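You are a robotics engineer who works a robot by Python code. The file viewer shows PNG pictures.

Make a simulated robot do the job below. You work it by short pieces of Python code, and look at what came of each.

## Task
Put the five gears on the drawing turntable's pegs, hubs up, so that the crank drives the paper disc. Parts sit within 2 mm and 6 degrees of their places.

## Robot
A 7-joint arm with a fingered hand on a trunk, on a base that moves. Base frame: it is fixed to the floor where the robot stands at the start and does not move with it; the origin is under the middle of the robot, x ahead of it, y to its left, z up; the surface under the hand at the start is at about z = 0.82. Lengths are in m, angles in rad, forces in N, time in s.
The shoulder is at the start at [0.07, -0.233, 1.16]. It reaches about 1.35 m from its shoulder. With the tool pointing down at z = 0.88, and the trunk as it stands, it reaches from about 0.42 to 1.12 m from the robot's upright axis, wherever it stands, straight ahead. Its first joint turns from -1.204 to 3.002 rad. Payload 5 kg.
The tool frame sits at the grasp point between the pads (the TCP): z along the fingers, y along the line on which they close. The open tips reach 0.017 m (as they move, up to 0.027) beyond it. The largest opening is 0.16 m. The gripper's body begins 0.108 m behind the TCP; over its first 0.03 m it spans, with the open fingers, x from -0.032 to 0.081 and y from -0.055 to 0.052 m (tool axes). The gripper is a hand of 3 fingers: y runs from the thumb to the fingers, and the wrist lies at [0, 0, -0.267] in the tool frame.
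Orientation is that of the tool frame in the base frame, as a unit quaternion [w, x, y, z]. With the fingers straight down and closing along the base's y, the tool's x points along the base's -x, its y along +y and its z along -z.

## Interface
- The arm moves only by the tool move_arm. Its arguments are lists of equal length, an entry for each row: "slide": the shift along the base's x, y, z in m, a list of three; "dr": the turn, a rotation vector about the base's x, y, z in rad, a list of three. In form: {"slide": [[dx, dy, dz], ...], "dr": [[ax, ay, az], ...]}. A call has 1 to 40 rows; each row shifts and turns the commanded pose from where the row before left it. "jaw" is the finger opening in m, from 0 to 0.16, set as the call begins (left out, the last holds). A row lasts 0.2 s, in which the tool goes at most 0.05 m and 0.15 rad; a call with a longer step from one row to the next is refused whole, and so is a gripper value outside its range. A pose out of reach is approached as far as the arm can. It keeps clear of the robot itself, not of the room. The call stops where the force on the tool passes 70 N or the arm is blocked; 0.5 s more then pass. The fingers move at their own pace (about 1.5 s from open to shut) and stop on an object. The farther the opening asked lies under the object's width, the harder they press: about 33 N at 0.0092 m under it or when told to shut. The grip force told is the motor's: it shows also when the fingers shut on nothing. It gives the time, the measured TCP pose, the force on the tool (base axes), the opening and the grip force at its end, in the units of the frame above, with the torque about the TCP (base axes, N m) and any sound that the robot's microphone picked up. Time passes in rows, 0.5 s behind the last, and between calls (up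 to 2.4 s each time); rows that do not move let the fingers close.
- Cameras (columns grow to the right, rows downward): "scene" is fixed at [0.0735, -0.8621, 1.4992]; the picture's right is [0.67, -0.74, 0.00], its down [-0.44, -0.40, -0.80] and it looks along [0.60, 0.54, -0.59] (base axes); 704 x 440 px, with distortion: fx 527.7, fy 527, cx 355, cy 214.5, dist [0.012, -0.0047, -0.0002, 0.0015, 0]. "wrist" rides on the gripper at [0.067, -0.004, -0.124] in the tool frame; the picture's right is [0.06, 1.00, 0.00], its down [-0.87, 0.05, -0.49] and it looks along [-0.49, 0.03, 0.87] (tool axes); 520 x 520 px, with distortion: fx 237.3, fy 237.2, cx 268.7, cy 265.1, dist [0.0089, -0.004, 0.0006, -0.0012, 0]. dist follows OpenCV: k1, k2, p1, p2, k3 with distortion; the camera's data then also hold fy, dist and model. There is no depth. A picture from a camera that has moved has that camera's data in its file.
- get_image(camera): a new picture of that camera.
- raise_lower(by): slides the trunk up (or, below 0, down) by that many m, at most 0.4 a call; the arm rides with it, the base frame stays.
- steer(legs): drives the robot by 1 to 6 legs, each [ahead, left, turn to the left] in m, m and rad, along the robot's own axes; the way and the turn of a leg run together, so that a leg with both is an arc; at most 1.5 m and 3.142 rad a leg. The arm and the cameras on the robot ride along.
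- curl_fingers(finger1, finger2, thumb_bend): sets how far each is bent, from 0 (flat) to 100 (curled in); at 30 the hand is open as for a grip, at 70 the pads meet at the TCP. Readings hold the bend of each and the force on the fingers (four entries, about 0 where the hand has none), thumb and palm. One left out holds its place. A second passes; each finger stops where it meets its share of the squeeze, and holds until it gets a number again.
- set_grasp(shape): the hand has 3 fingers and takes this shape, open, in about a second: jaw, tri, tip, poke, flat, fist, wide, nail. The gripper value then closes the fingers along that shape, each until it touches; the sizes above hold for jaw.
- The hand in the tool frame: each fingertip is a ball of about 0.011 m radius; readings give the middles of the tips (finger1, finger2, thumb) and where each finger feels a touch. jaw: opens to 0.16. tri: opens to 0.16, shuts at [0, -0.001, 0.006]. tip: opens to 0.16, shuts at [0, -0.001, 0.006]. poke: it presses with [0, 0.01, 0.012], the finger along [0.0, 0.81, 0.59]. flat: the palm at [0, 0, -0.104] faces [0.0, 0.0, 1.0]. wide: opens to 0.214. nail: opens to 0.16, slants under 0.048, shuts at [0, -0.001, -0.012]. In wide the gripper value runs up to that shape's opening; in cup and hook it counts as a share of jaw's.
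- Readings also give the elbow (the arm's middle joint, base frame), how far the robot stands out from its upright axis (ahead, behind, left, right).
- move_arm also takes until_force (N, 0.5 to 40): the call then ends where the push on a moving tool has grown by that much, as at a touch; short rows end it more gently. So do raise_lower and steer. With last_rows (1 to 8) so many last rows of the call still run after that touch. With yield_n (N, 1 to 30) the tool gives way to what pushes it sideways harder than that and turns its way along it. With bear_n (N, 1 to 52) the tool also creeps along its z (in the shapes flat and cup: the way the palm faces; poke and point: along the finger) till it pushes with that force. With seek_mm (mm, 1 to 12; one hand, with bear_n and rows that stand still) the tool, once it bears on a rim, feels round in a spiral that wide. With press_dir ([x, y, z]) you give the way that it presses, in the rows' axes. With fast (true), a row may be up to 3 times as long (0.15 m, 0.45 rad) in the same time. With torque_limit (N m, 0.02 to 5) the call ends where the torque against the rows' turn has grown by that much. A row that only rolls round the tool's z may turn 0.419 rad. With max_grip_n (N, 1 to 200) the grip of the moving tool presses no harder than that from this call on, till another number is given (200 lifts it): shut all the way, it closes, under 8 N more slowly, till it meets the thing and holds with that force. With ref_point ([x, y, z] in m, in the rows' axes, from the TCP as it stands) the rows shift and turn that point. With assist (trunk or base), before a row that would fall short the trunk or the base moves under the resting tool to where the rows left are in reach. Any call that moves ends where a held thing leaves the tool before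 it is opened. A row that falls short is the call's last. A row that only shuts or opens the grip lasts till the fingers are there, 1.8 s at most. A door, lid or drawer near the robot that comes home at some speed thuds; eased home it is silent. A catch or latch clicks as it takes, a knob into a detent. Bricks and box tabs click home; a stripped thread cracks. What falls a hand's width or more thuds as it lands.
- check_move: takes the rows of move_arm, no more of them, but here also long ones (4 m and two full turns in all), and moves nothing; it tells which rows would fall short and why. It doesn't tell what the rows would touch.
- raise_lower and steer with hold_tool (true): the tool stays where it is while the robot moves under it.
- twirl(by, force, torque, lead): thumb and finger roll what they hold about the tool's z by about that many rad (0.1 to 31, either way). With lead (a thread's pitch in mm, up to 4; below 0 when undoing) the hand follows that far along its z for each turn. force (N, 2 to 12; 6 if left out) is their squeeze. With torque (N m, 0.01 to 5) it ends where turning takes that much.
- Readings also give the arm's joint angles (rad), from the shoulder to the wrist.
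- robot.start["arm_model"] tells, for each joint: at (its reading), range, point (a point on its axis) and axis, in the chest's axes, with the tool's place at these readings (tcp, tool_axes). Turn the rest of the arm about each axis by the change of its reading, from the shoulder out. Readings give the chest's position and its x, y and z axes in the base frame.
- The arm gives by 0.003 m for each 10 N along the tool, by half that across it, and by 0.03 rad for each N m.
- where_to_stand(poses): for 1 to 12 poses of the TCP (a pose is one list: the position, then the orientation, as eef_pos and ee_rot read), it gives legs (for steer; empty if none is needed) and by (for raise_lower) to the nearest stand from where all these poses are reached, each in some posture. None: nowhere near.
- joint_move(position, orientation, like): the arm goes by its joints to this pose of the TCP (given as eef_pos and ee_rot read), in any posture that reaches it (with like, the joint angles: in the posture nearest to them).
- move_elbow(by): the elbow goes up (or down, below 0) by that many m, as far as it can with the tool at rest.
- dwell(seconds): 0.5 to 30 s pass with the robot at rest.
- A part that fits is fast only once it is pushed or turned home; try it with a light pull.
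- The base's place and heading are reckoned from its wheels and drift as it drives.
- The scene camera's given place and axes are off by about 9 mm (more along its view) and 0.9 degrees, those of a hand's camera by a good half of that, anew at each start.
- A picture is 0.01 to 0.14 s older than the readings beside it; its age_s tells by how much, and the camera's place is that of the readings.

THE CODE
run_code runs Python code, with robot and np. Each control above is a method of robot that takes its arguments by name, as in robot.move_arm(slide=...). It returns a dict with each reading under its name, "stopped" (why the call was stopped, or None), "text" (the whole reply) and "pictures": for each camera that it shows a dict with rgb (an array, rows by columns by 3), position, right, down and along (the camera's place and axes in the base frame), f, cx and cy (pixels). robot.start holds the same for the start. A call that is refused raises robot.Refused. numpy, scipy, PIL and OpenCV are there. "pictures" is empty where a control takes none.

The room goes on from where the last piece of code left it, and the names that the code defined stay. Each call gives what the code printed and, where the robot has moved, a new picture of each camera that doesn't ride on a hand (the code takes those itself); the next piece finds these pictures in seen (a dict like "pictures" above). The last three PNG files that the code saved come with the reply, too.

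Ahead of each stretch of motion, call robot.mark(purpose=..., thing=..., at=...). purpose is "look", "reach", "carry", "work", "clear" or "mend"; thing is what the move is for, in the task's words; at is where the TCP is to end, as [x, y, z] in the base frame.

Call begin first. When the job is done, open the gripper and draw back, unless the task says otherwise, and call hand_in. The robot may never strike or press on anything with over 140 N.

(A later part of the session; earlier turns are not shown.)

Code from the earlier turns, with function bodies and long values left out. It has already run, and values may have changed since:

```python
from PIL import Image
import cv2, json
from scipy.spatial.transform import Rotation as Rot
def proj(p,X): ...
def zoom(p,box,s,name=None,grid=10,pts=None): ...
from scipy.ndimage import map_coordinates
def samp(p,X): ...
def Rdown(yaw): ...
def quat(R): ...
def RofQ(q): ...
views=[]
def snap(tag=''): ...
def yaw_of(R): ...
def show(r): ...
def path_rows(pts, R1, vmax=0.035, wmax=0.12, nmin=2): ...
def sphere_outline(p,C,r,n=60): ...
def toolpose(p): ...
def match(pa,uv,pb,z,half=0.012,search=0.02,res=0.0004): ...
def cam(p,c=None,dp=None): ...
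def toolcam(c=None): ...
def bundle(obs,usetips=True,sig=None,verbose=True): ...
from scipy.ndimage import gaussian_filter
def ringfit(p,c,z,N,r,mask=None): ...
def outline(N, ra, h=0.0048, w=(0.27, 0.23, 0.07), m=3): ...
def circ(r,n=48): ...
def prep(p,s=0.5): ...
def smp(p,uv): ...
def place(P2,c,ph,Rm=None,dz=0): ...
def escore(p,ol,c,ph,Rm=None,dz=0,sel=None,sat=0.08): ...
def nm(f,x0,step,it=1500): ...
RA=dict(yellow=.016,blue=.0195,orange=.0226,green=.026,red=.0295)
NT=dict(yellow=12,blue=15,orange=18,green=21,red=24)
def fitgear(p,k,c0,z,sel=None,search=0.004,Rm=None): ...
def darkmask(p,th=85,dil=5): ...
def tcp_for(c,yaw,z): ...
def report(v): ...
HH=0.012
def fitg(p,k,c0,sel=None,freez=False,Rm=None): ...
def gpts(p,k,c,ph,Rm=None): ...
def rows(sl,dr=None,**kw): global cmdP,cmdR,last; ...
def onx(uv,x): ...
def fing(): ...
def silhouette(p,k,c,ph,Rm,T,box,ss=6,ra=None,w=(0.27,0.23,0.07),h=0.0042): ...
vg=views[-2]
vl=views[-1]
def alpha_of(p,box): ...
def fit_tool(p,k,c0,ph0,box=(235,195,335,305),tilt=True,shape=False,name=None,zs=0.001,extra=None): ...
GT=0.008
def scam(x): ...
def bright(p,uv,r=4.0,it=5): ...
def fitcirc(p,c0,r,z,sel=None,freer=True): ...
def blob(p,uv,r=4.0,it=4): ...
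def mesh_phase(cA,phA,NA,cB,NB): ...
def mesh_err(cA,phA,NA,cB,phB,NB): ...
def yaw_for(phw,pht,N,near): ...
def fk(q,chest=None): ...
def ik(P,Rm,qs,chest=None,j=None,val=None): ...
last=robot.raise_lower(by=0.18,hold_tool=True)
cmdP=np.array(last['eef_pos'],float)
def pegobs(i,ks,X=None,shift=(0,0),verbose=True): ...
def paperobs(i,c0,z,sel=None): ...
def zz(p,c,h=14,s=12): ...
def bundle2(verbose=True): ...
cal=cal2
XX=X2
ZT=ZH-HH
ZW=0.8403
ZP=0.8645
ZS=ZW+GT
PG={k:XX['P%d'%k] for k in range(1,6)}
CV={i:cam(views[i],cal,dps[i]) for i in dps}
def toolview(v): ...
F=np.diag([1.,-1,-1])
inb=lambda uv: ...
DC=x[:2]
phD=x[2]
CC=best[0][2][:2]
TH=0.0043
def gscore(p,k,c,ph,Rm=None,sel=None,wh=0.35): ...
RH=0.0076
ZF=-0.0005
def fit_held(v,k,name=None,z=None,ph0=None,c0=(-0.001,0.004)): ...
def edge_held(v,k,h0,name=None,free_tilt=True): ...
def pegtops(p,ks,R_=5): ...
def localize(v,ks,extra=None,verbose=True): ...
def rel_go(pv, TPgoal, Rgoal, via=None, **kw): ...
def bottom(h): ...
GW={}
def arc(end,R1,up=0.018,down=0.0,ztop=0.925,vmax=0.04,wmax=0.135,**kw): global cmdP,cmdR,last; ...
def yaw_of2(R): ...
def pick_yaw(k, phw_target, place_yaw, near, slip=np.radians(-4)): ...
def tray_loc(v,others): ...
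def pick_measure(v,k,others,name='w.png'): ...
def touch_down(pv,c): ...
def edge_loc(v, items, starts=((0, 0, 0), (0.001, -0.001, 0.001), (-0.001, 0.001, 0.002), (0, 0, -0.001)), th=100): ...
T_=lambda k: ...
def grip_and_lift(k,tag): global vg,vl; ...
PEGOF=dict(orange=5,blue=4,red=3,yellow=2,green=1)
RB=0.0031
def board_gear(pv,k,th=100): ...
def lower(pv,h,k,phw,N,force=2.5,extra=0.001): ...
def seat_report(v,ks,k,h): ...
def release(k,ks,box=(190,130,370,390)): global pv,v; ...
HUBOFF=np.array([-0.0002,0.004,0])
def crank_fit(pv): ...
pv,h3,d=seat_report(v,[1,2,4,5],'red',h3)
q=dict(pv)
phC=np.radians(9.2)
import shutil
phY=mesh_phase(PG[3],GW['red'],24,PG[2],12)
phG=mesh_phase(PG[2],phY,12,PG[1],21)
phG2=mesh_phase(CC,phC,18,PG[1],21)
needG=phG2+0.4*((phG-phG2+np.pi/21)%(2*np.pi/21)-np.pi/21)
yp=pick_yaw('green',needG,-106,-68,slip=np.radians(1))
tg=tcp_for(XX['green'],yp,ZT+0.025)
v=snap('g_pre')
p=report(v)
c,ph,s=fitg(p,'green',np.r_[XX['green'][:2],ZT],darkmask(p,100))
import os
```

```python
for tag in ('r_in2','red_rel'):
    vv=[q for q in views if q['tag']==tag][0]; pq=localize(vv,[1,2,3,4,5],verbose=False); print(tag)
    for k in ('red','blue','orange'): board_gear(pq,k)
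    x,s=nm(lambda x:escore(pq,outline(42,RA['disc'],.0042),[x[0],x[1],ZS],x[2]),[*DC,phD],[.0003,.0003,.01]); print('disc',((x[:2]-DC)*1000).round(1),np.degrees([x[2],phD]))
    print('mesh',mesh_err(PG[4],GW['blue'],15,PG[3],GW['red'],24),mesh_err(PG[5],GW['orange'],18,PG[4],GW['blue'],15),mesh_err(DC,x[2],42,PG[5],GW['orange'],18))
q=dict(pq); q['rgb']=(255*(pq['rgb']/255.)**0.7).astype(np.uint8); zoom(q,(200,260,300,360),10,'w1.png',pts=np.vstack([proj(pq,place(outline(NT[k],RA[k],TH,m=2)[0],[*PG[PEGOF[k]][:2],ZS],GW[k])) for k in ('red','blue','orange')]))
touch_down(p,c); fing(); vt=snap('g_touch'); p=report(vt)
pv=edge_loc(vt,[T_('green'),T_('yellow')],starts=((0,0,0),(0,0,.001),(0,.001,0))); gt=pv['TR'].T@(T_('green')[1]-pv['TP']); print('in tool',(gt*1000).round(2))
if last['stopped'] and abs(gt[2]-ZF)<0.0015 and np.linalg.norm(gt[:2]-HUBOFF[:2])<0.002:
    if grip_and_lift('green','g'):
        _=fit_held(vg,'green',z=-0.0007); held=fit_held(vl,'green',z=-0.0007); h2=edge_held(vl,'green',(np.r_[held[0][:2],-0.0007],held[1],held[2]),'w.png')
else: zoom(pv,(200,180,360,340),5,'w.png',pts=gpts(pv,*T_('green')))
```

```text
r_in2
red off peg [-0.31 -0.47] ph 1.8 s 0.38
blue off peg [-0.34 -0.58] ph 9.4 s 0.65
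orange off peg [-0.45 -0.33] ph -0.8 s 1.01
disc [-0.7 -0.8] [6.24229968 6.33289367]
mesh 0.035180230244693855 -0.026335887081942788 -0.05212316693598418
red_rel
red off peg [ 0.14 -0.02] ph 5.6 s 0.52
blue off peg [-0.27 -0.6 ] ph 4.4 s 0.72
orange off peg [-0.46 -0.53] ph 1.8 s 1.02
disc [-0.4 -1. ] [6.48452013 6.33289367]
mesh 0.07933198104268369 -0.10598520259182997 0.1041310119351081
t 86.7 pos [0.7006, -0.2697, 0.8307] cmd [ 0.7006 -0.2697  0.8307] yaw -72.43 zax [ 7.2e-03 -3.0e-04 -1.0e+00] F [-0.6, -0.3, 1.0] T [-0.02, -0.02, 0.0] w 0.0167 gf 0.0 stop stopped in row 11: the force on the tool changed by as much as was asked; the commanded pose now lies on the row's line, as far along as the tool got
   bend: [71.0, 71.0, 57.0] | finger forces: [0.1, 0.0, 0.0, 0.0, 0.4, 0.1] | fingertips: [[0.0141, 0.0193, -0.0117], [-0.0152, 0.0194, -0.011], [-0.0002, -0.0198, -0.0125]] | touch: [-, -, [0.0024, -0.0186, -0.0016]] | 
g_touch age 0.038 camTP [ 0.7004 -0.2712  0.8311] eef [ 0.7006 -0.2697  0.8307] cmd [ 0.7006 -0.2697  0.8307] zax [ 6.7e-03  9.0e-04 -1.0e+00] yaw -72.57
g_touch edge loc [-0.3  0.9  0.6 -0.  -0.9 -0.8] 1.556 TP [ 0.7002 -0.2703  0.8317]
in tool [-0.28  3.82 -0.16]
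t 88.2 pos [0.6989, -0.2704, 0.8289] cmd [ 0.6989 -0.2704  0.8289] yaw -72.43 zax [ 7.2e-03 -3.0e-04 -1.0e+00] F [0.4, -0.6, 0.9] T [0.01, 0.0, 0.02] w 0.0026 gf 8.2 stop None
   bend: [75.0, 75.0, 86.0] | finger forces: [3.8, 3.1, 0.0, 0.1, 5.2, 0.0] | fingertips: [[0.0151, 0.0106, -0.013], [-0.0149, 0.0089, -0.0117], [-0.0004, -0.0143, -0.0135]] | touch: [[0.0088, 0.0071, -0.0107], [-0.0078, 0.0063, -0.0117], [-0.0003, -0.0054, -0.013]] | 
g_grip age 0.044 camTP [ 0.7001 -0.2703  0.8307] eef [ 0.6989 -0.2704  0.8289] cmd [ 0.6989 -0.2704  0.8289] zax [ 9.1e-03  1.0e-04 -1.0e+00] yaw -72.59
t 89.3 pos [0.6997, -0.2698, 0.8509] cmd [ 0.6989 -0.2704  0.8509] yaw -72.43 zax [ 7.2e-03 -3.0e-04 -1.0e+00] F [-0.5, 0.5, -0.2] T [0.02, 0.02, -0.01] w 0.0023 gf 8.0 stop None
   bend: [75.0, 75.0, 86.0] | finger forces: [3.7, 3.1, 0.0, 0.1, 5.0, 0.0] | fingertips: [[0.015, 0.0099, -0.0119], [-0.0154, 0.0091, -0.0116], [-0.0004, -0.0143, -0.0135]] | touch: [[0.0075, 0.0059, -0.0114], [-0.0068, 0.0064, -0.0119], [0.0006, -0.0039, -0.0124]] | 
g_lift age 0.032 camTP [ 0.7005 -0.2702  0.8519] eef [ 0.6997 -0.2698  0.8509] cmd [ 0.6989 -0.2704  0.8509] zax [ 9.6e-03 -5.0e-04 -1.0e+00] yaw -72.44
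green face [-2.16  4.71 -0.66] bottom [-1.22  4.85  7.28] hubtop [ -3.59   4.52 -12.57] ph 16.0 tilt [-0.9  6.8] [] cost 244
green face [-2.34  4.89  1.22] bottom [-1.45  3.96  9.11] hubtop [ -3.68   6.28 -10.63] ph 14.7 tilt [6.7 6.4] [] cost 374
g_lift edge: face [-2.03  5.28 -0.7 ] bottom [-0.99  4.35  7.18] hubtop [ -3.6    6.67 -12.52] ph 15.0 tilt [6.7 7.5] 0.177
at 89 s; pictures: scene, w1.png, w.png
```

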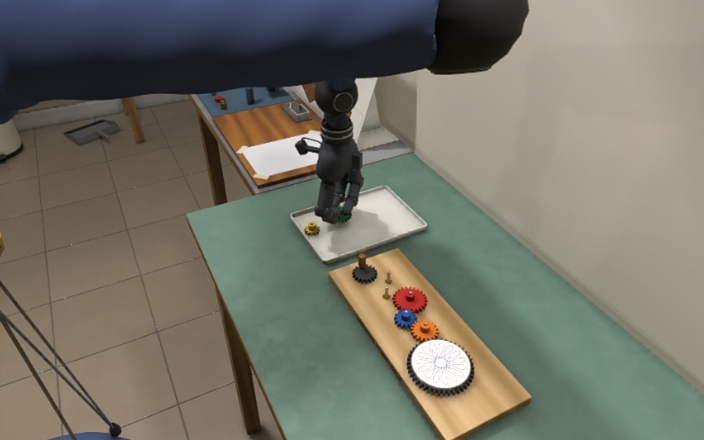

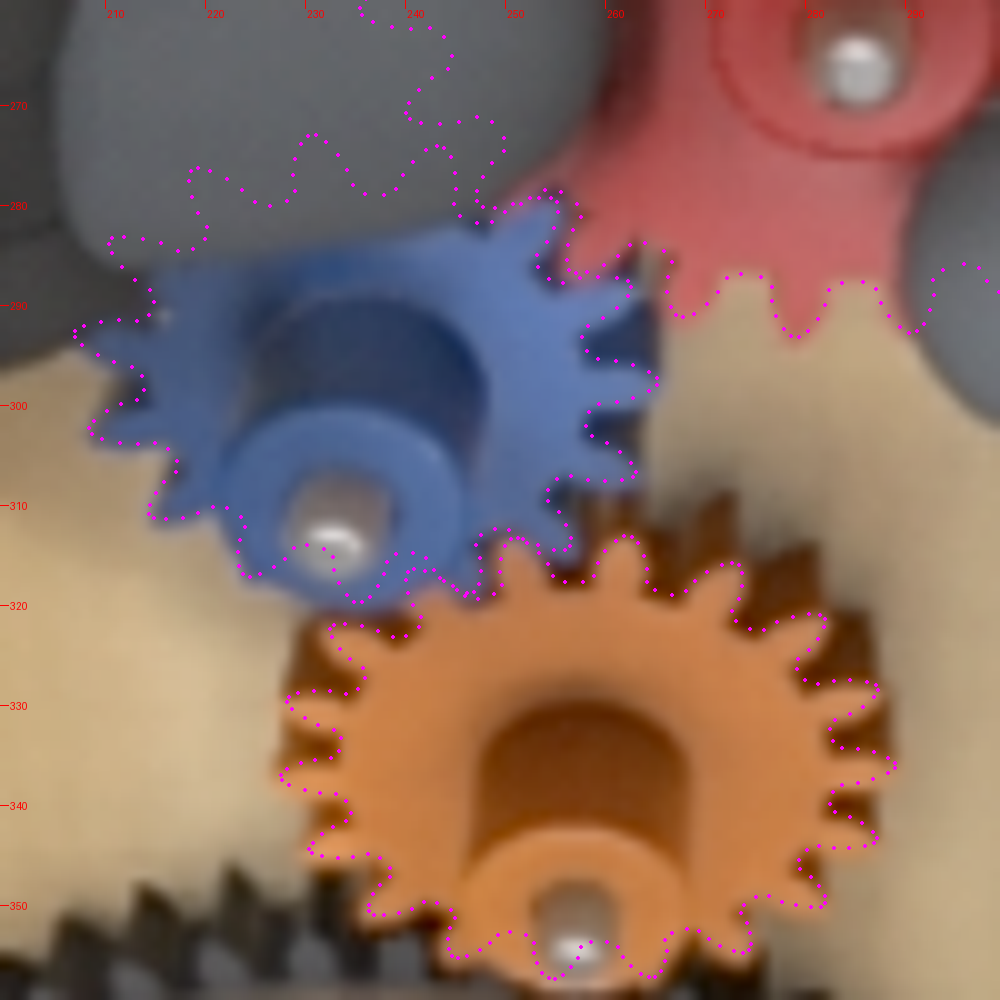

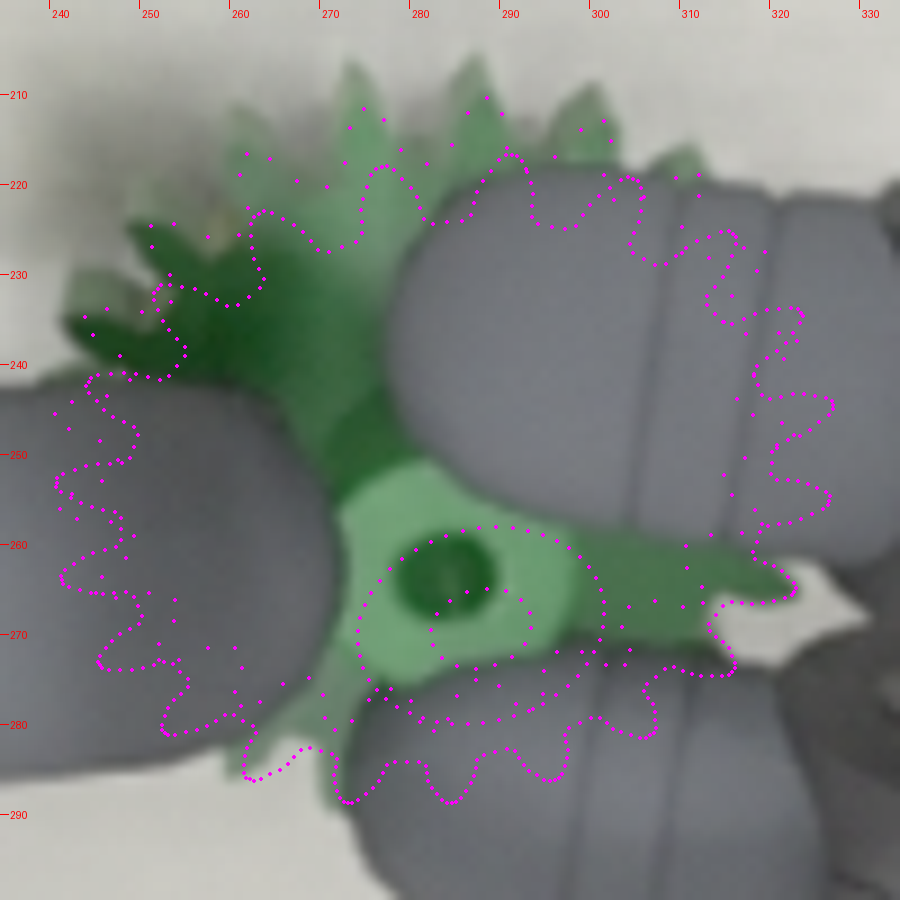

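```python
vr=[q for q in views if q['tag']=='r_c1'][0]; vb_=[q for q in views if q['tag']=='b_c1'][0]
def fmask(v):
    im=v['rgb'].astype(int); m=((im.max(2)<110)&(im.max(2)-im.min(2)<16)).astype(np.uint8)
    return cv2.morphologyEx(m,cv2.MORPH_OPEN,np.ones((7,7),np.uint8))
FM=gaussian_filter(1.-cv2.dilate(fmask(vr),np.ones((5,5),np.uint8)),0.7)
FSEL=lambda uv: map_coordinates(FM,[uv[:,1],uv[:,0]],order=1,cval=0)
def edge_held(v,k,h0=None,name=None,z=-0.0007,tw=0.003):
    tv=toolview(v); sel=FSEL; ol=outline(NT[k],RA[k],TH)
    def un(x): return np.array([x[0],x[1],z]),x[2],Rot.from_rotvec([x[3],x[4],0]).as_matrix()@F
    def f(x):
        cc,pp,RR=un(x)
        return gscore(tv,k,cc,pp,RR,sel,0.25)+0.7*escore(tv,ol,cc,pp,RR,-GT,lambda uv:sel(uv)*(uv[:,1]<242))-tw*(x[3:5]**2).sum()/0.03**2
    if h0 is None:
        hs=lambda y: escore(tv,circ(RH),[y[0],y[1],z-HH],0,F,0,sel)+escore(tv,circ(RB,24),[y[0],y[1],z-HH],0,F,0,sel)
        g=np.arange(-.0015,.0016,.0003); y=max([(i,0.0044+j) for i in g for j in g],key=hs)
        phs=np.arange(20)/20*2*np.pi/NT[k]; ph=max(phs,key=lambda a:f(np.array([y[0],y[1],a,0,0]))); x0=[y[0],y[1],ph,0,0]
    else: x0=[h0[0][0],h0[0][1],h0[1],*Rot.from_matrix(h0[2]@F).as_rotvec()[:2]]
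    x,s=nm(f,x0,[.0002,.0002,.01,.01,.01]); cc,pp,RR=un(x)
    print(v['tag'],'edge: face',(cc*1000).round(2),'bottom',((cc+RR@[0,0,-GT])*1000).round(2),'hubtop',((cc+RR@[0,0,HH])*1000).round(2),'ph %.1f'%np.degrees(pp),'tilt',np.degrees(x[3:5]).round(1),round(s,3))
    if name:
        q=dict(tv); q['rgb']=(255*(v['rgb']/255.)**0.6).astype(np.uint8); zoom(q,(235,200,335,300),9,name,pts=np.vstack([gpts(tv,k,cc,pp,RR),proj(tv,place(outline(NT[k],RA[k],TH,m=1)[0],cc,pp,RR,-GT))]))
    return cc,pp,RR
_=edge_held(vg,'green'); held=edge_held(vl,'green',None,'w.png')
phY=mesh_phase(PG[3],GW['red'],24,PG[2],12); phG=mesh_phase(PG[2],phY,12,PG[1],21); phG2=mesh_phase(CC,phC,18,PG[1],21); print(np.degrees([phG,phG2]),mesh_err(CC,phC,18,PG[1],phG,21))
print('yaw for crank mesh',yaw_for(phG2,held[1],21,-106))
```

```text
g_grip edge: face [-0.09  4.13 -0.7 ] bottom [-0.06  4.08  7.3 ] hubtop [ -0.14   4.21 -12.7 ] ph 14.9 tilt [0.4 0.2] 0.467
g_lift edge: face [ 0.06  4.08 -0.7 ] bottom [0.04 3.99 7.3 ] hubtop [  0.09   4.2  -12.7 ] ph 15.2 tilt [ 0.6 -0.1] 0.495
[7.03039703 1.00873187] 0.35126380113737843
yaw for crank mesh -108.46568786606242
at 89 s; pictures: w.png
```

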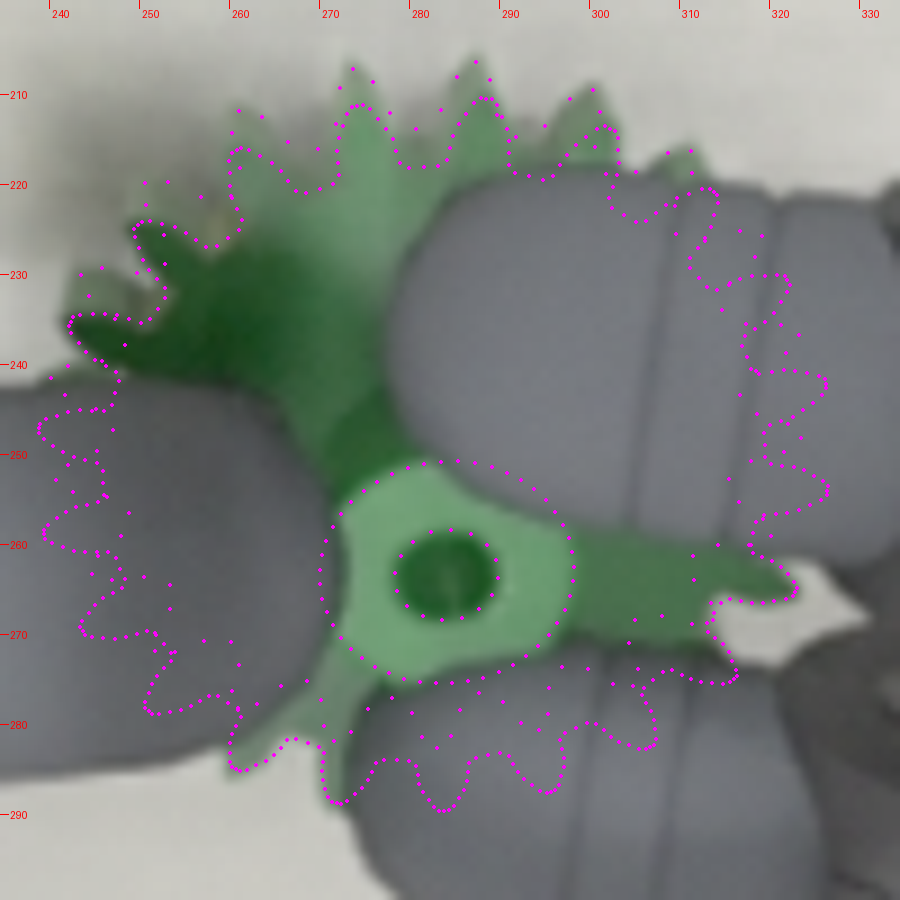

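```python
yw=yaw_for(phG2+np.radians(0.5),held[1],21,-106); Rg=Rdown(np.radians(yw)); print(yw)
goal=PG[1]+[0,0,0.008]-Rg.apply(bottom(held))
arc(goal,Rg,up=0.008,down=0.010,ztop=0.92,vmax=0.035); fing()
v=snap('g_c1'); p=report(v)
Image.fromarray(v['rgb']).resize((1040,1040),Image.LANCZOS).save('w.png')
```

```text
-107.96568786606242
rows 10
t 91.7 pos [0.6196, -0.462, 0.8794] cmd [ 0.6198 -0.4623  0.8798] yaw -107.82 zax [-7.0e-04  4.4e-03 -1.0e+00] F [0.0, -0.4, 0.2] T [0.04, 0.02, 0.01] w 0.0023 gf 7.6 stop None
[1.773, 1.162, -2.054, 2.012, -1.265, -0.058, 2.704] []
   bend: [75.0, 75.0, 86.0] | finger forces: [3.7, 3.3, 0.0, 0.0, 4.8, 0.1] | fingertips: [[0.0152, 0.0088, -0.0117], [-0.0154, 0.0091, -0.0116], [-0.0004, -0.0143, -0.0135]] | touch: [[0.007, 0.0065, -0.0129], [-0.0069, 0.0053, -0.0117], [0.0004, -0.0049, -0.0129]] | 
g_c1 age 0.033 camTP [ 0.6204 -0.4618  0.8794] eef [ 0.6196 -0.462   0.8794] cmd [ 0.6198 -0.4623  0.8798] zax [ 8.0e-04  3.7e-03 -1.0e+00] yaw -107.88
at 92 s; pictures: scene, w.png
```

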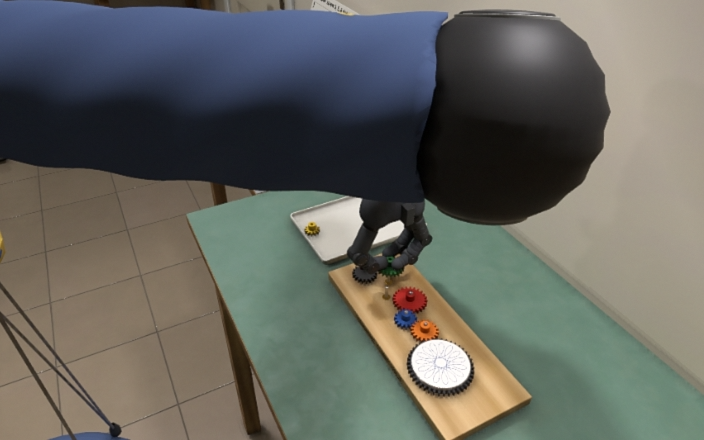

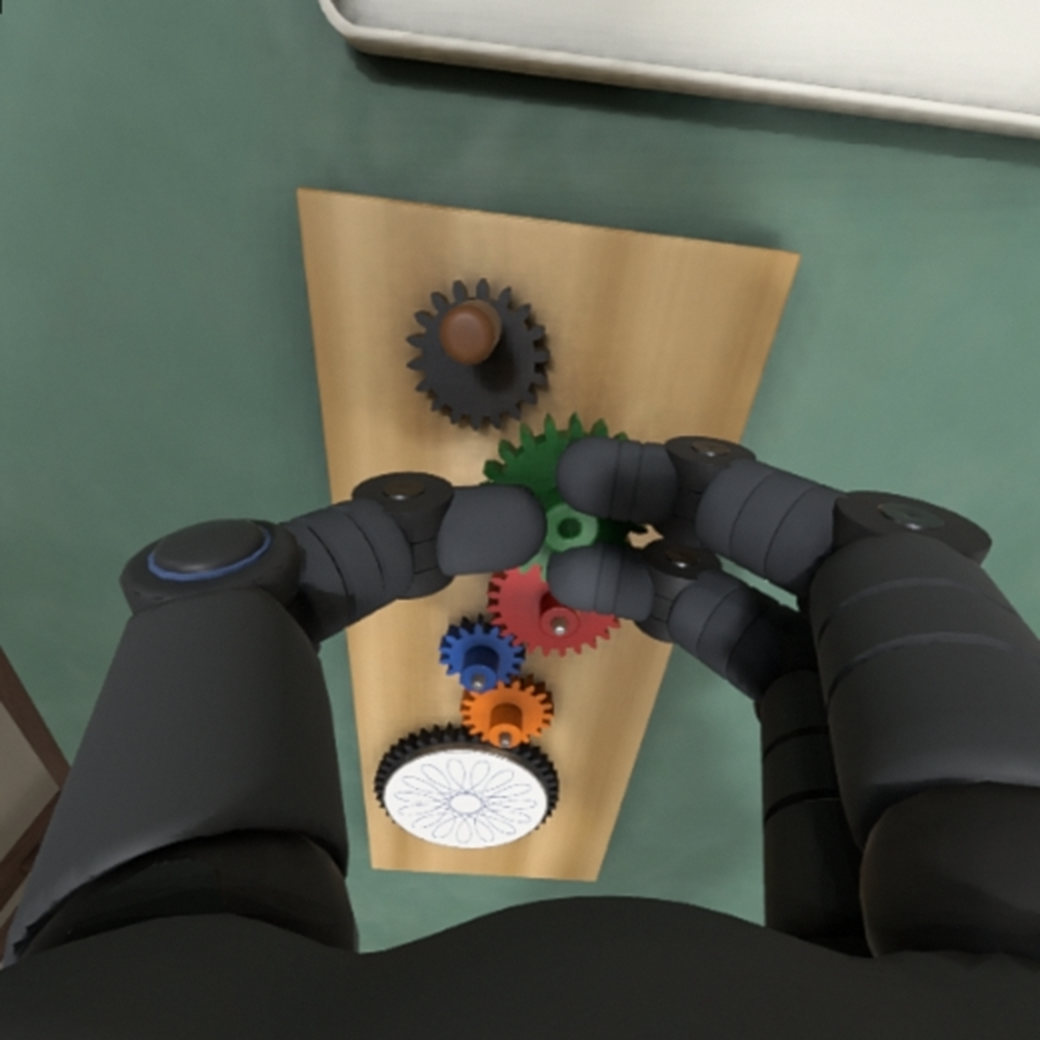

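```python
B_=lambda k:(k,np.r_[PG[PEGOF[k]][:2],ZS],GW[k])
pv=edge_loc(v,[('crank',np.r_[CC,ZS],phC),B_('red'),B_('blue'),B_('orange'),('disc',np.r_[DC,ZS],phD)],starts=((0,0,0),(0,-.001,0),(0,0,.001)))
for k in ('red','blue','orange'): board_gear(pv,k)
xc=crank_fit(pv); h2=edge_held(v,'green',held)
print('offset by gears',((PG[1]-(pv['TP']+pv['TR']@bottom(h2)))*1000).round(2))
def corner(p,uv):
    g=cv2.resize(p['rgb'][...,0],None,fx=1,fy=1).astype(np.float32); c=np.array([[uv]],np.float32); cv2.cornerSubPix(g,c,(5,5),(1,1),(3,40,0.01)); return c[0,0].astype(float)
ex=[(XX[k],corner(pv,proj(pv,XX[k])[0])) for k in ('BA','BB','BC')]; print([(proj(pv,a)[0]-b).round(1) for a,b in ex])
p2=localize(v,[3,4,5],ex); print('offset by pegs',((PG[1]-(p2['TP']+p2['TR']@bottom(h2)))*1000).round(2))
zoom(pv,(140,85,410,450),3,'w.png',pts=np.vstack([proj(pv,[PG[k] for k in PG]),proj(pv,[XX['BA'],XX['BB'],XX['BC']]),proj(pv,place(outline(18,RA['crank'],TH,m=1)[0],[*CC,ZS],phC))]))
```

```text
g_c1 edge loc [ 0.5 -0.2  0.2  0.4  1.4  2.5] 3.5 TP [ 0.621  -0.4621  0.8796]
red off peg [-0.26  0.01] ph 6.1 s 0.57
blue off peg [0.27 0.09] ph 4.8 s 0.97
orange off peg [-0.04  0.16] ph 1.5 s 1.01
crank off [0.06 0.03] ph 8.9 0.5
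g_c1 edge: face [ 0.04  4.01 -0.7 ] bottom [0.02 3.84 7.3 ] hubtop [  0.06   4.27 -12.7 ] ph 15.3 tilt [ 1.3 -0.1] 0.504
offset by gears [-1.01 -0.26 -7.8 ]
[array([ 1.6, -0.9]), array([-1.3, -0. ]), array([-0.5,  0.7])]
g_c1 loc dp [ 0.4  0.1  1.2  0.8 -0.9  2.2] res px [ -0.2  -0.2  -0.2   0.4   4.4 -10.7   0.6  -0.3  -0.3   1.   -0.4   0.2] TP [ 0.6209 -0.4618  0.8806] yaw -107.75 zax [ 0.0017  0.0045 -1.    ]
offset by pegs [-0.92 -0.58 -8.8 ]
at 92 s; pictures: w.png
```

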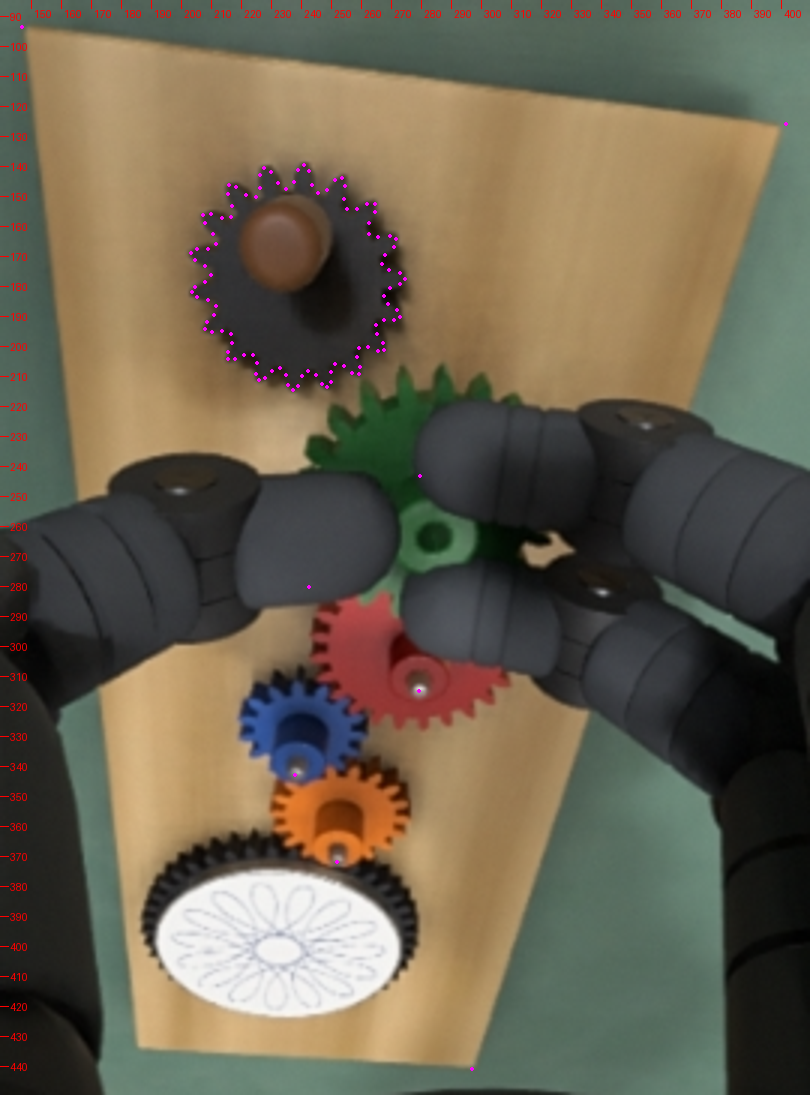

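```python
def lower(pv,h,k,phw,N,force=4.5,extra=0.001,drift=(0,-0.0004)):
    Rm=Rot.from_matrix(pv['TR']); y0=yaw_of2(Rm); dy=np.radians(yaw_for(phw,h[1],N,y0)-y0)
    b=pv['TP']+Rot.from_rotvec([0,0,dy]).apply(pv['TR']@bottom(h)); e=PG[k]-b; gap=-e[2]
    print('offset',(e*1000).round(2),'dyaw %.1f'%np.degrees(dy))
    g=max(gap-0.0025,0.001)
    sl=[[e[0]*.5,e[1]*.5,-g*.3],[e[0]*.35,e[1]*.35,-g*.4],[e[0]*.15,e[1]*.15,-g*.3]]; dr=[[0,0,dy*.5],[0,0,dy*.35],[0,0,dy*.15]]; z=b[2]-g; n=0
    while z>ZW-extra and len(sl)<40:
        st=0.0012 if z>ZP-0.003 else 0.002 if z-ZW>0.011 else 0.0015
        f=0.25 if (z<ZP and n<4) else 0; n+=f>0
        sl.append([drift[0]*f,drift[1]*f,-st]); dr.append([0,0,0]); z-=st
    return rows(sl,dr,until_force=force)
pv['TP']=(pv['TP']+p2['TP'])/2
lower(pv,h2,1,mesh_phase(CC,xc[2],18,PG[1],21)+np.radians(0.3),21); fing()
v=snap('g_in')
pv=edge_loc(v,[('crank',np.r_[CC,ZS],phC),B_('red'),B_('blue'),B_('orange'),('disc',np.r_[DC,ZS],phD)],starts=((0,0,0),(0,-.001,0),(0,0,.001)))
h3=edge_held(v,'green',h2); print('bottom - washer',((pv['TP']+pv['TR']@bottom(h3)-PG[1]+[0,0,ZP-ZW])*1000).round(2))
q=dict(pv); q['rgb']=(255*(v['rgb']/255.)**0.7).astype(np.uint8); zoom(q,(180,130,360,390),4,'w.png',pts=proj(pv,[PG[k] for k in PG]))
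```

```text
offset [-0.95 -0.4  -8.3 ] dyaw -0.3
t 96.6 pos [0.6197, -0.4624, 0.8465] cmd [ 0.6197 -0.4624  0.8465] yaw -108.23 zax [ 4.0e-04  2.8e-03 -1.0e+00] F [-1.3, 1.3, 1.3] T [0.02, 0.0, -0.01] w 0.0019 gf 5.5 stop stopped in row 21: the force on the tool changed by as much as was asked; the commanded pose now lies on the row's line, as far along as the tool got
   bend: [75.0, 75.0, 86.0] | finger forces: [4.6, 3.1, 0.1, 0.0, 6.1, 0.0] | fingertips: [[0.0152, 0.0088, -0.0117], [-0.0151, 0.009, -0.0128], [-0.0004, -0.0143, -0.0135]] | touch: [[0.0076, 0.0057, -0.0122], [-0.0065, 0.0063, -0.0125], [-0.0002, -0.0052, -0.013]] | 
g_in edge loc [-0.5 -0.  -0.1  2.7 -1.2 -0.1] 3.742 TP [ 0.6201 -0.4628  0.8472]
g_in edge: face [ 0.12  4.07 -0.7 ] bottom [0.14 4.01 7.3 ] hubtop [  0.09   4.15 -12.7 ] ph 15.6 tilt [0.4 0.1] 0.423
bottom - washer [ 0.35 -0.42 -0.38]
at 97 s; pictures: scene, w.png
```

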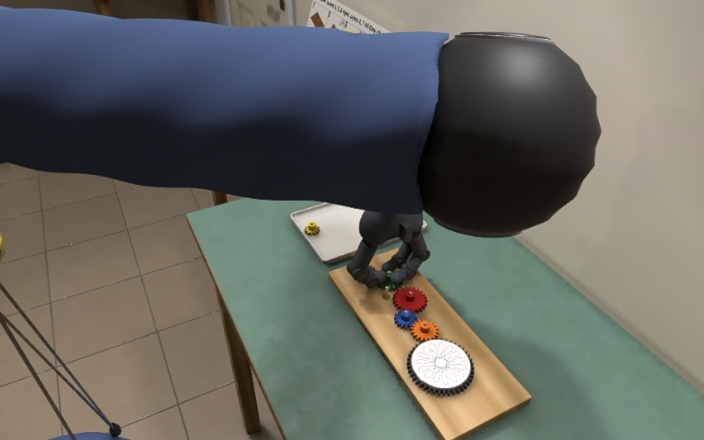

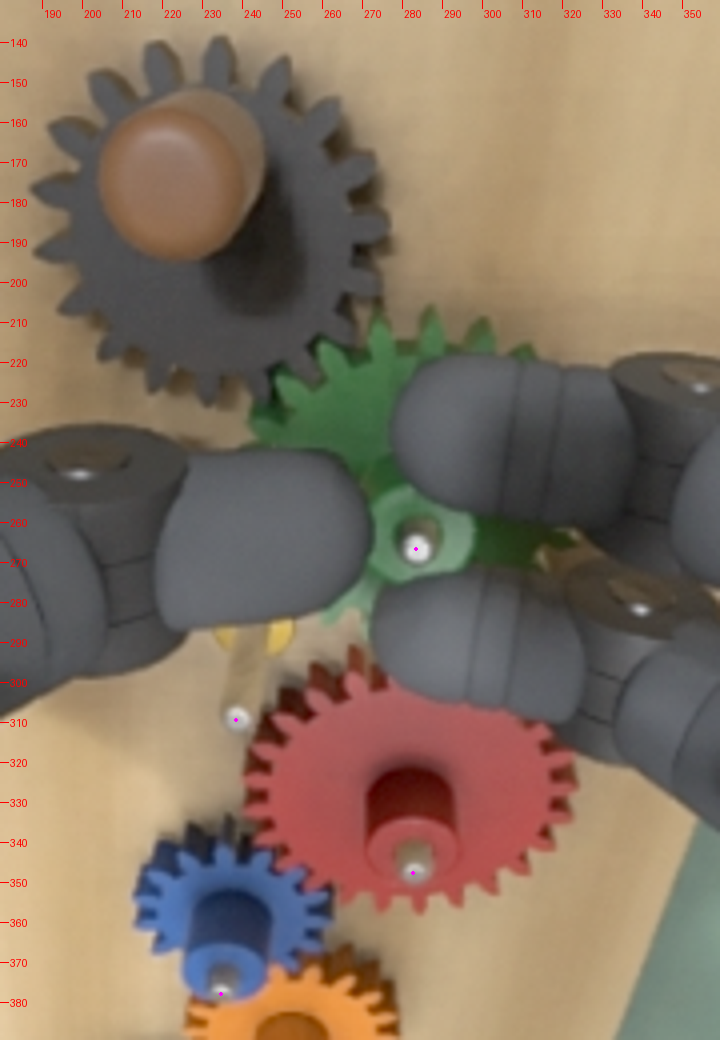

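```python
board_gear(pv,'red'); xc=crank_fit(pv)
phg=np.radians(yaw_of(Rot.from_matrix(pv['TR']))+180)+h3[1]
phY=mesh_phase(PG[3],GW['red'],24,PG[2],12); phG=mesh_phase(PG[2],phY,12,PG[1],21)
dth=(phG-phg+np.pi/21)%(2*np.pi/21)-np.pi/21; print('green now',np.degrees(phg%(2*np.pi/21)),'needed',np.degrees(phG),'turn',np.degrees(dth))
ref=pv['TR']@np.r_[h3[0][:2],0]
robot.mark(purpose='work',thing='green gear',at=[float(cmdP[0]),float(cmdP[1]),float(cmdP[2]+0.001)])
dd=dth+np.radians(0.4)
last=robot.move_arm(slide=[[0,0,0.0007],[0,0,0.0003],[0,0,0],[0,0,0]],dr=[[0,0,dd*f] for f in (.15,.35,.35,.15)],ref_point=ref.tolist())
cmdP=np.array(last['eef_pos'],float); cmdR=RofQ(last['ee_rot']); show(last); fing()
v=snap('g_turn'); pv=localize(v,[1,2,3]); h3=edge_held(v,'green',h3); phC=xc[2]-max(dth-np.radians(1.5),0)*21/18; xc=crank_fit(pv); phC=xc[2]; board_gear(pv,'red')
phg=np.radians(yaw_of(Rot.from_matrix(pv['TR']))+180)+h3[1]; print('green now',np.degrees(phg%(2*np.pi/21)),'crank mesh',mesh_err(CC,phC,18,PG[1],phg,21))
q=dict(pv); q['rgb']=(255*(v['rgb']/255.)**0.7).astype(np.uint8); zoom(q,(180,130,360,390),4,'w.png',pts=proj(pv,[PG[k] for k in PG]))
```

```text
red off peg [0.12 0.11] ph 5.7 s 0.81
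crank off [-0.05 -0.04] ph 9.2 0.49
green now 1.6327142080573938 needed 7.21944216192904 turn 5.586727953871641
t 97.8 pos [0.6189, -0.4628, 0.8476] cmd [ 0.6189 -0.4628  0.8476] yaw -102.02 zax [-0.0022  0.0059 -1.    ] F [-0.2, 0.8, -0.1] T [0.04, -0.02, -0.02] w 0.0014 gf 5.1 stop None
   bend: [75.0, 75.0, 85.0] | finger forces: [3.9, 3.7, 0.0, 0.0, 4.5, 0.0] | fingertips: [[0.0149, 0.0097, -0.0122], [-0.0147, 0.0092, -0.0124], [-0.0004, -0.0143, -0.0135]] | touch: [[0.0065, 0.0064, -0.0122], [-0.0065, 0.0063, -0.0122], [0.0006, -0.004, -0.0133]] | 
g_turn loc dp [-0.1  1.5 -0.6  0.1  0.1 -0.1] res px [ 0.2 -0.  -0.2  0.1 -0.  -0.1] TP [ 0.6195 -0.4628  0.8481] yaw -102.07 zax [-0.0021  0.0055 -1.    ]
g_turn edge: face [ 0.03  4.16 -0.7 ] bottom [0.06 4.2  7.3 ] hubtop [-1.00e-02  4.09e+00 -1.27e+01] ph 14.9 tilt [-0.3  0.2] 0.42
crank off [-0.38 -0.05] ph 4.2 0.49
red off peg [ 0.22 -0.07] ph 5.8 s 0.83
green now 7.118904771059617 crank mesh 0.10396245664469816
at 98 s; pictures: scene, w.png
```

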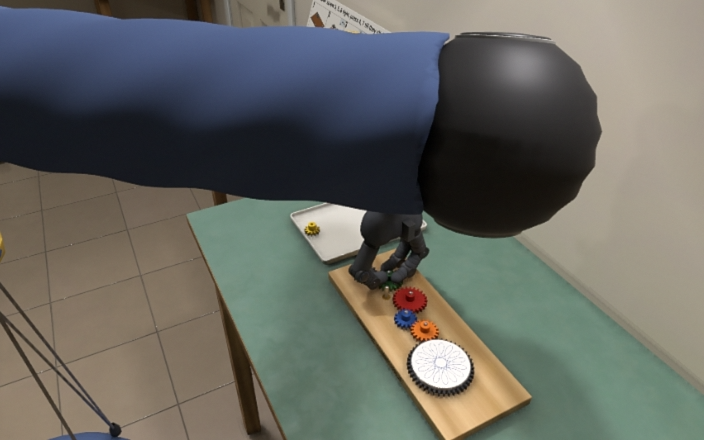

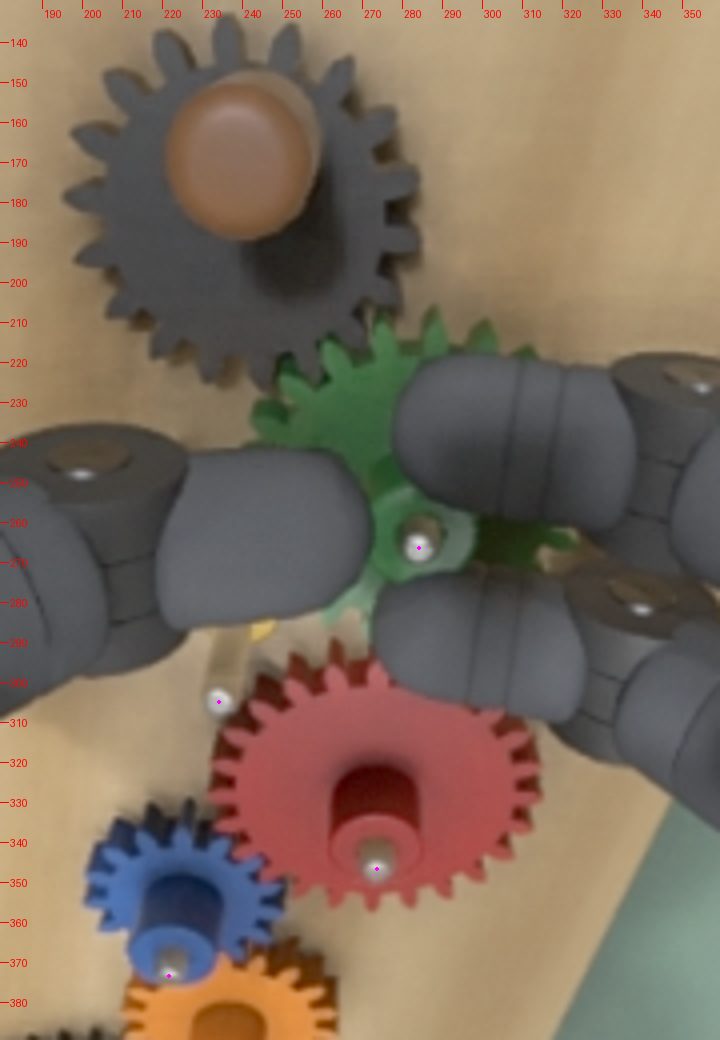

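```python
_dm=darkmask
def board_gear(pv,k,th=100):
    c,ph,s=fitg(pv,k,np.r_[PG[PEGOF[k]][:2],ZS],darkmask(pv,th)); GW[k]=ph
    print(k,'off peg',((c-PG[PEGOF[k]])[:2]*1000).round(2),'ph %.1f'%np.degrees(ph),'s %.2f'%s); return c,ph
def darkmask(p,th=85,dil=5):
    im=p['rgb'].astype(int); m=((im.max(2)<th)&(im.max(2)-im.min(2)<18)&(im[...,1]-np.maximum(im[...,0],im[...,2])<5)).astype(np.uint8)
    m=cv2.morphologyEx(m,cv2.MORPH_OPEN,np.ones((7,7),np.uint8)); m=cv2.dilate(m,np.ones((dil,dil),np.uint8))
    mf=gaussian_filter(1.-m,0.7)
    return lambda uv: map_coordinates(mf,[uv[:,1],uv[:,0]],order=1,cval=0)
release('green',[1,2,3],(180,130,360,390)); board_gear(pv,'red'); xc=crank_fit(pv); phC=xc[2]
phY1=mesh_phase(PG[3],GW['red'],24,PG[2],12); phY2=mesh_phase(PG[1],GW['green'],21,PG[2],12); print('yellow by red, by green',np.degrees([phY1,phY2]))
# tray rim height from two close views
va=[q for q in views if q['tag']=='g_touch'][0]; pa=cam(va,cal,np.array([-0.3,0.9,0.6,0,-0.9,-0.8])/1000)
vb=[q for q in views if q['tag']=='b_touch'][0]; pb_=cam(vb,cal,np.array([.4,.2,.8,2.1,.3,3.2])/1000)
import matplotlib; matplotlib.use('Agg'); import matplotlib.pyplot as plt
n_=np.array([np.cos(np.radians(159.6)),np.sin(np.radians(159.6))]); t_=np.array([n_[1],-n_[0]]); ds=np.arange(0.008,0.036,0.0002)
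fig,ax=plt.subplots(2,1,figsize=(10,8))
for a,z in zip(ax,(0.832,0.834)):
    for q,nmq,ts in ((pa,'g_touch',(0.02,0.04)),(CV[1],'in1',(0.02,0.04)),(CV[0],'start',(0.02,0.04))):
        pr=np.mean([samp(q,np.c_[XX['yellow'][:2]+ds[:,None]*n_+t*t_,np.full(len(ds),z)])[:,0] for t in np.linspace(*ts,10)],0); a.plot(ds*1000,pr,label=nmq+str(((q['position'][:2]-XX['yellow'][:2])@n_).round(3))+' '+str(q['position'][2].round(2)))
    a.legend(); a.set_title(str(z)); a.grid()
fig.savefig('o.png')
```

```text
t 98.8 pos [0.6199, -0.4627, 0.85] cmd [ 0.6189 -0.4628  0.8501] yaw -102.02 zax [-0.005   0.0062 -1.    ] F [-0.4, -0.8, 0.5] T [0.02, -0.02, 0.02] w 0.0155 gf 0.0 stop None
   bend: [71.0, 71.0, 57.0] | finger forces: [0.1, 0.1, 0.1, 0.1, 0.0, 0.0] | fingertips: [[0.0141, 0.0182, -0.0123], [-0.0147, 0.0186, -0.0129], [0.0004, -0.02, -0.0124]] | 
green_rel loc dp [0.4 0.9 0.  0.1 0.1 0. ] res px [ 0.1 -0.  -0.2  0.2  0.  -0.1] TP [ 0.6198 -0.4633  0.8508] yaw -102.12 zax [-0.0043  0.005  -1.    ]
green off peg [-0.16 -0.49] ph 6.8 s 0.53
red off peg [-0.25 -0.  ] ph 5.7 s 0.93
crank off [-0.26 -0.12] ph 3.7 0.5
yellow by red, by green [19.80306464 20.46596563]
Traceback (most recent call last):
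  File "code70", line 16, in <module>
    import matplotlib; matplotlib.use('Agg'); import matplotlib.pyplot as plt
    ^^^^^^^^^^^^^^^^^
ModuleNotFoundError: No module named 'matplotlib'
at 99 s; pictures: scene, w.png
```

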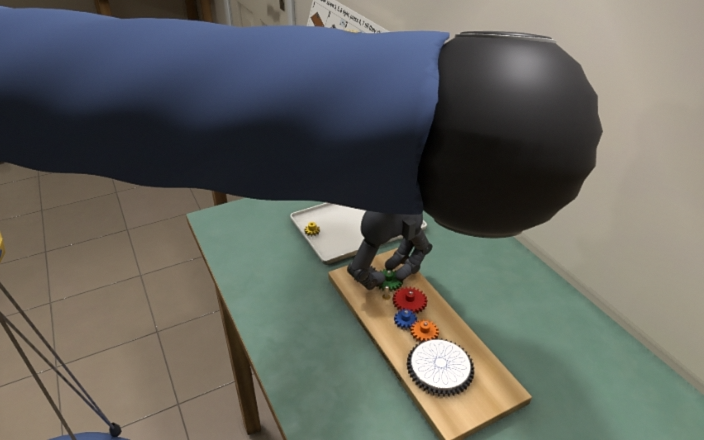

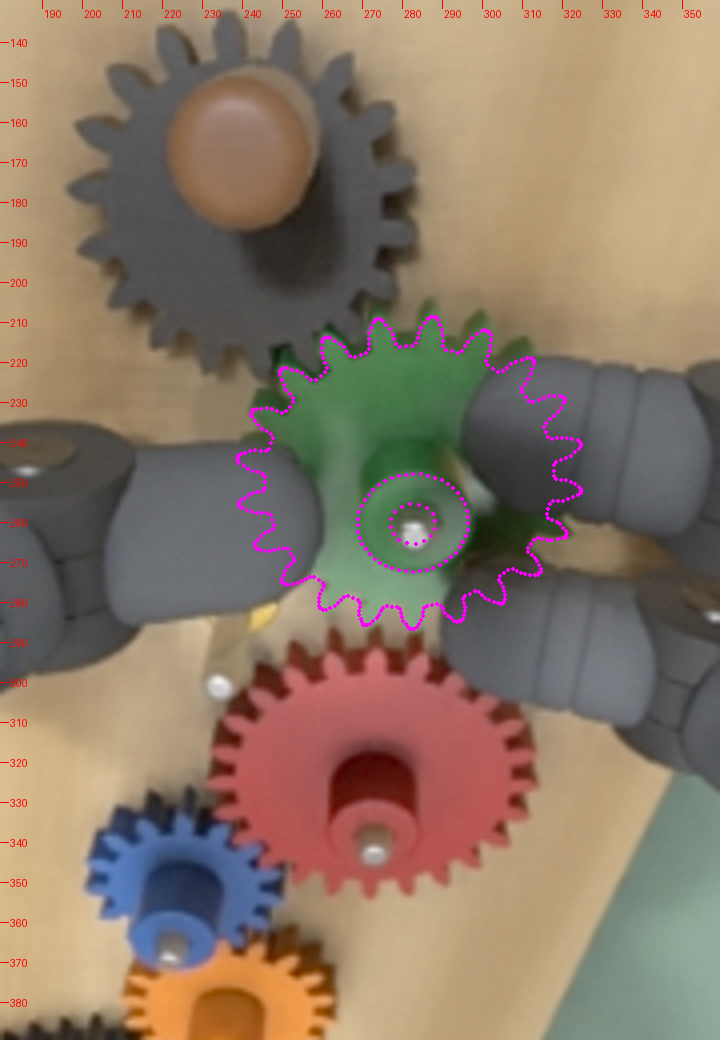

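```python
n_=np.array([np.cos(np.radians(159.6)),np.sin(np.radians(159.6))]); t_=np.array([n_[1],-n_[0]])
def strip(q,z):
    ds=np.arange(-0.02,0.036,0.0001); ts=np.arange(0.04,-0.04,-0.0001)[::2]
    D,T=np.meshgrid(ds,ts); X=XX['yellow'][:2]+D.reshape(-1,1)*n_+T.reshape(-1,1)*t_
    uv=proj(q,np.c_[X,np.full(len(X),z)]).astype(np.float32); im=cv2.remap(q['rgb'],uv[:,0].reshape(D.shape),uv[:,1].reshape(D.shape),cv2.INTER_CUBIC)
    for d in (0,15,20,25): cv2.line(im,(int((d+20)*10),0),(int((d+20)*10),12),(255,0,0),1); cv2.line(im,(int((d+20)*10),388),(int((d+20)*10),400),(255,0,0),1)
    return im
for q in (pa,CV[1],CV[0]): print((q['position'][:2]-XX['yellow'][:2])@n_,q['position'][2])
Image.fromarray(np.vstack([np.hstack([strip(q,z) for q in (pa,CV[1],CV[0])]) for z in (0.832,0.835)])).save('o.png')
```

```text
-0.013240178826281502 0.9561706617791987
-0.13173799428651595 1.1473850135921337
-0.022107325977553223 1.261489735295074
at 99 s; pictures: o.png
```

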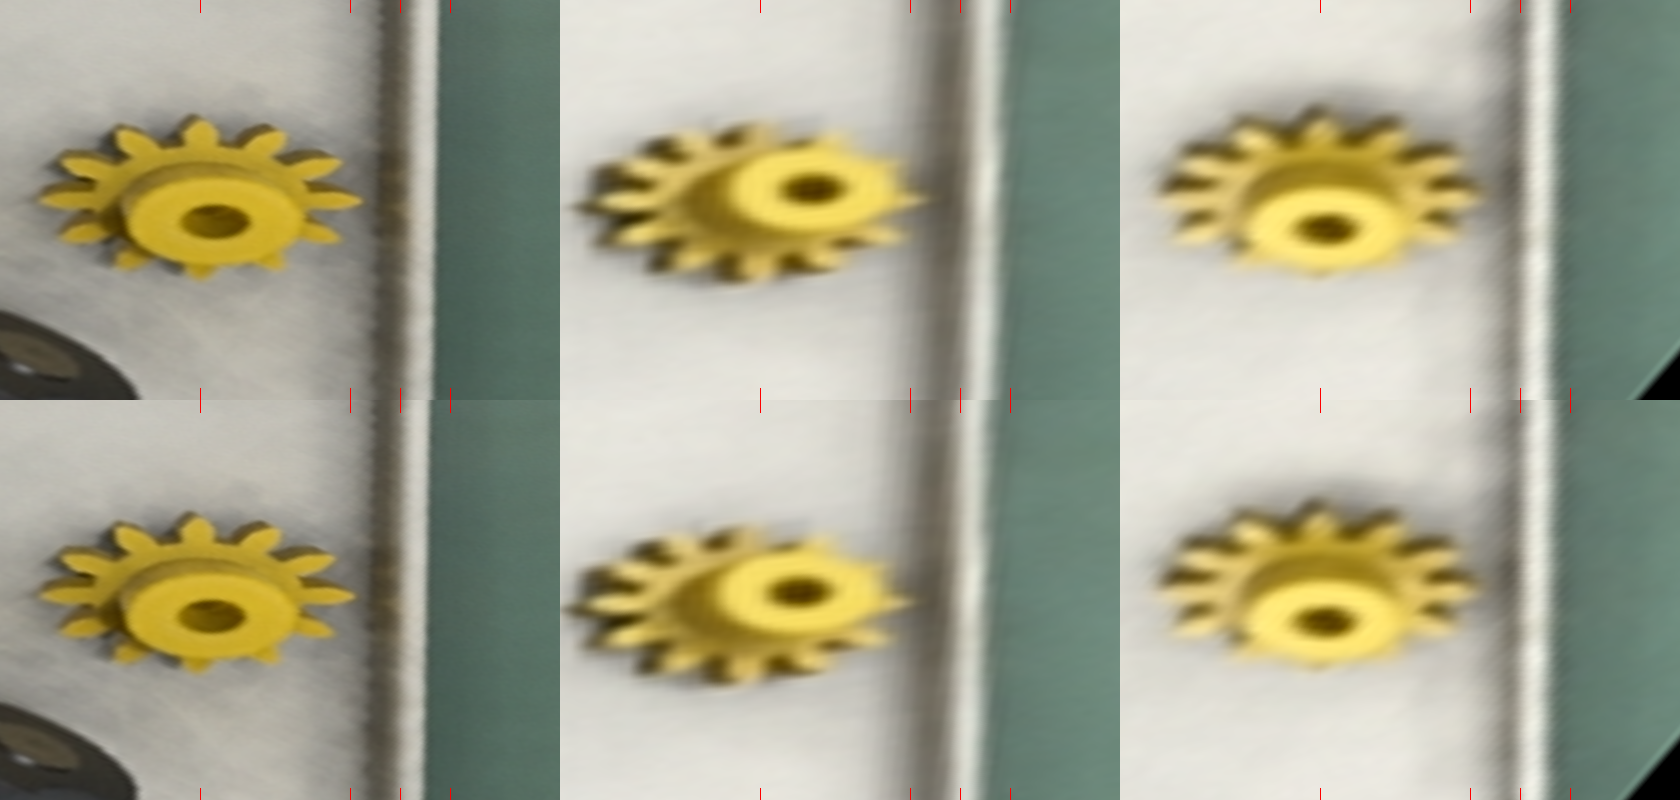

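```python
needY=(phY1+phY2)/2; yp=pick_yaw('yellow',needY,76,68,slip=0); print(np.degrees(needY),yp)
HUBOFF=np.array([-0.0001,0.0047,0])
tg=tcp_for(XX['yellow'],yp,ZT+0.025)
robot.mark(purpose='reach',thing='yellow gear',at=[float(tg[0]),float(tg[1]),0.831])
arc(tg,Rdown(np.radians(yp)),up=0.036,down=0.008,ztop=0.915)
v=snap('y_pre'); p=report(v); fing()
Image.fromarray(v['rgb']).resize((1040,1040),Image.LANCZOS).save('w1.png')
c,ph,s=fitg(p,'yellow',np.r_[XX['yellow'][:2],ZT],darkmask(p,100)); print(c-XX['yellow'],np.degrees(ph),s,p['TR'].T@(c-p['TP']))
zoom(p,(200,170,360,330),5,'w0.png',pts=gpts(p,'yellow',c,ph))
```

```text
20.134515133026905 65.69512809852085
rows 33
t 105.5 pos [0.6522, -0.2498, 0.857] cmd [ 0.6514 -0.2486  0.8569] yaw 65.35 zax [-2.8e-03  6.0e-04 -1.0e+00] F [-0.5, -0.3, 0.1] T [-0.01, -0.01, -0.01] w 0.0161 gf 0.0 stop None
[1.77, 0.761, -2.129, 2.033, -1.134, -0.054, 0.08] []
y_pre age 0.041 camTP [ 0.6514 -0.2505  0.8584] eef [ 0.6522 -0.2498  0.857 ] cmd [ 0.6514 -0.2486  0.8569] zax [-0.0047  0.0017 -1.    ] yaw 65.20
   bend: [71.0, 71.0, 57.0] | finger forces: [0.0, 0.1, 0.0, 0.1, 0.0, 0.1] | fingertips: [[0.0141, 0.0182, -0.0123], [-0.0147, 0.0186, -0.0129], [0.0004, -0.02, -0.0124]] | 
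[-0.00130846 -0.00088812 -0.01202926] 9.864581463220963 0.8856238789534643 [-0.00039071  0.00618974  0.02652076]
at 105 s; pictures: scene, w1.png, w0.png
```

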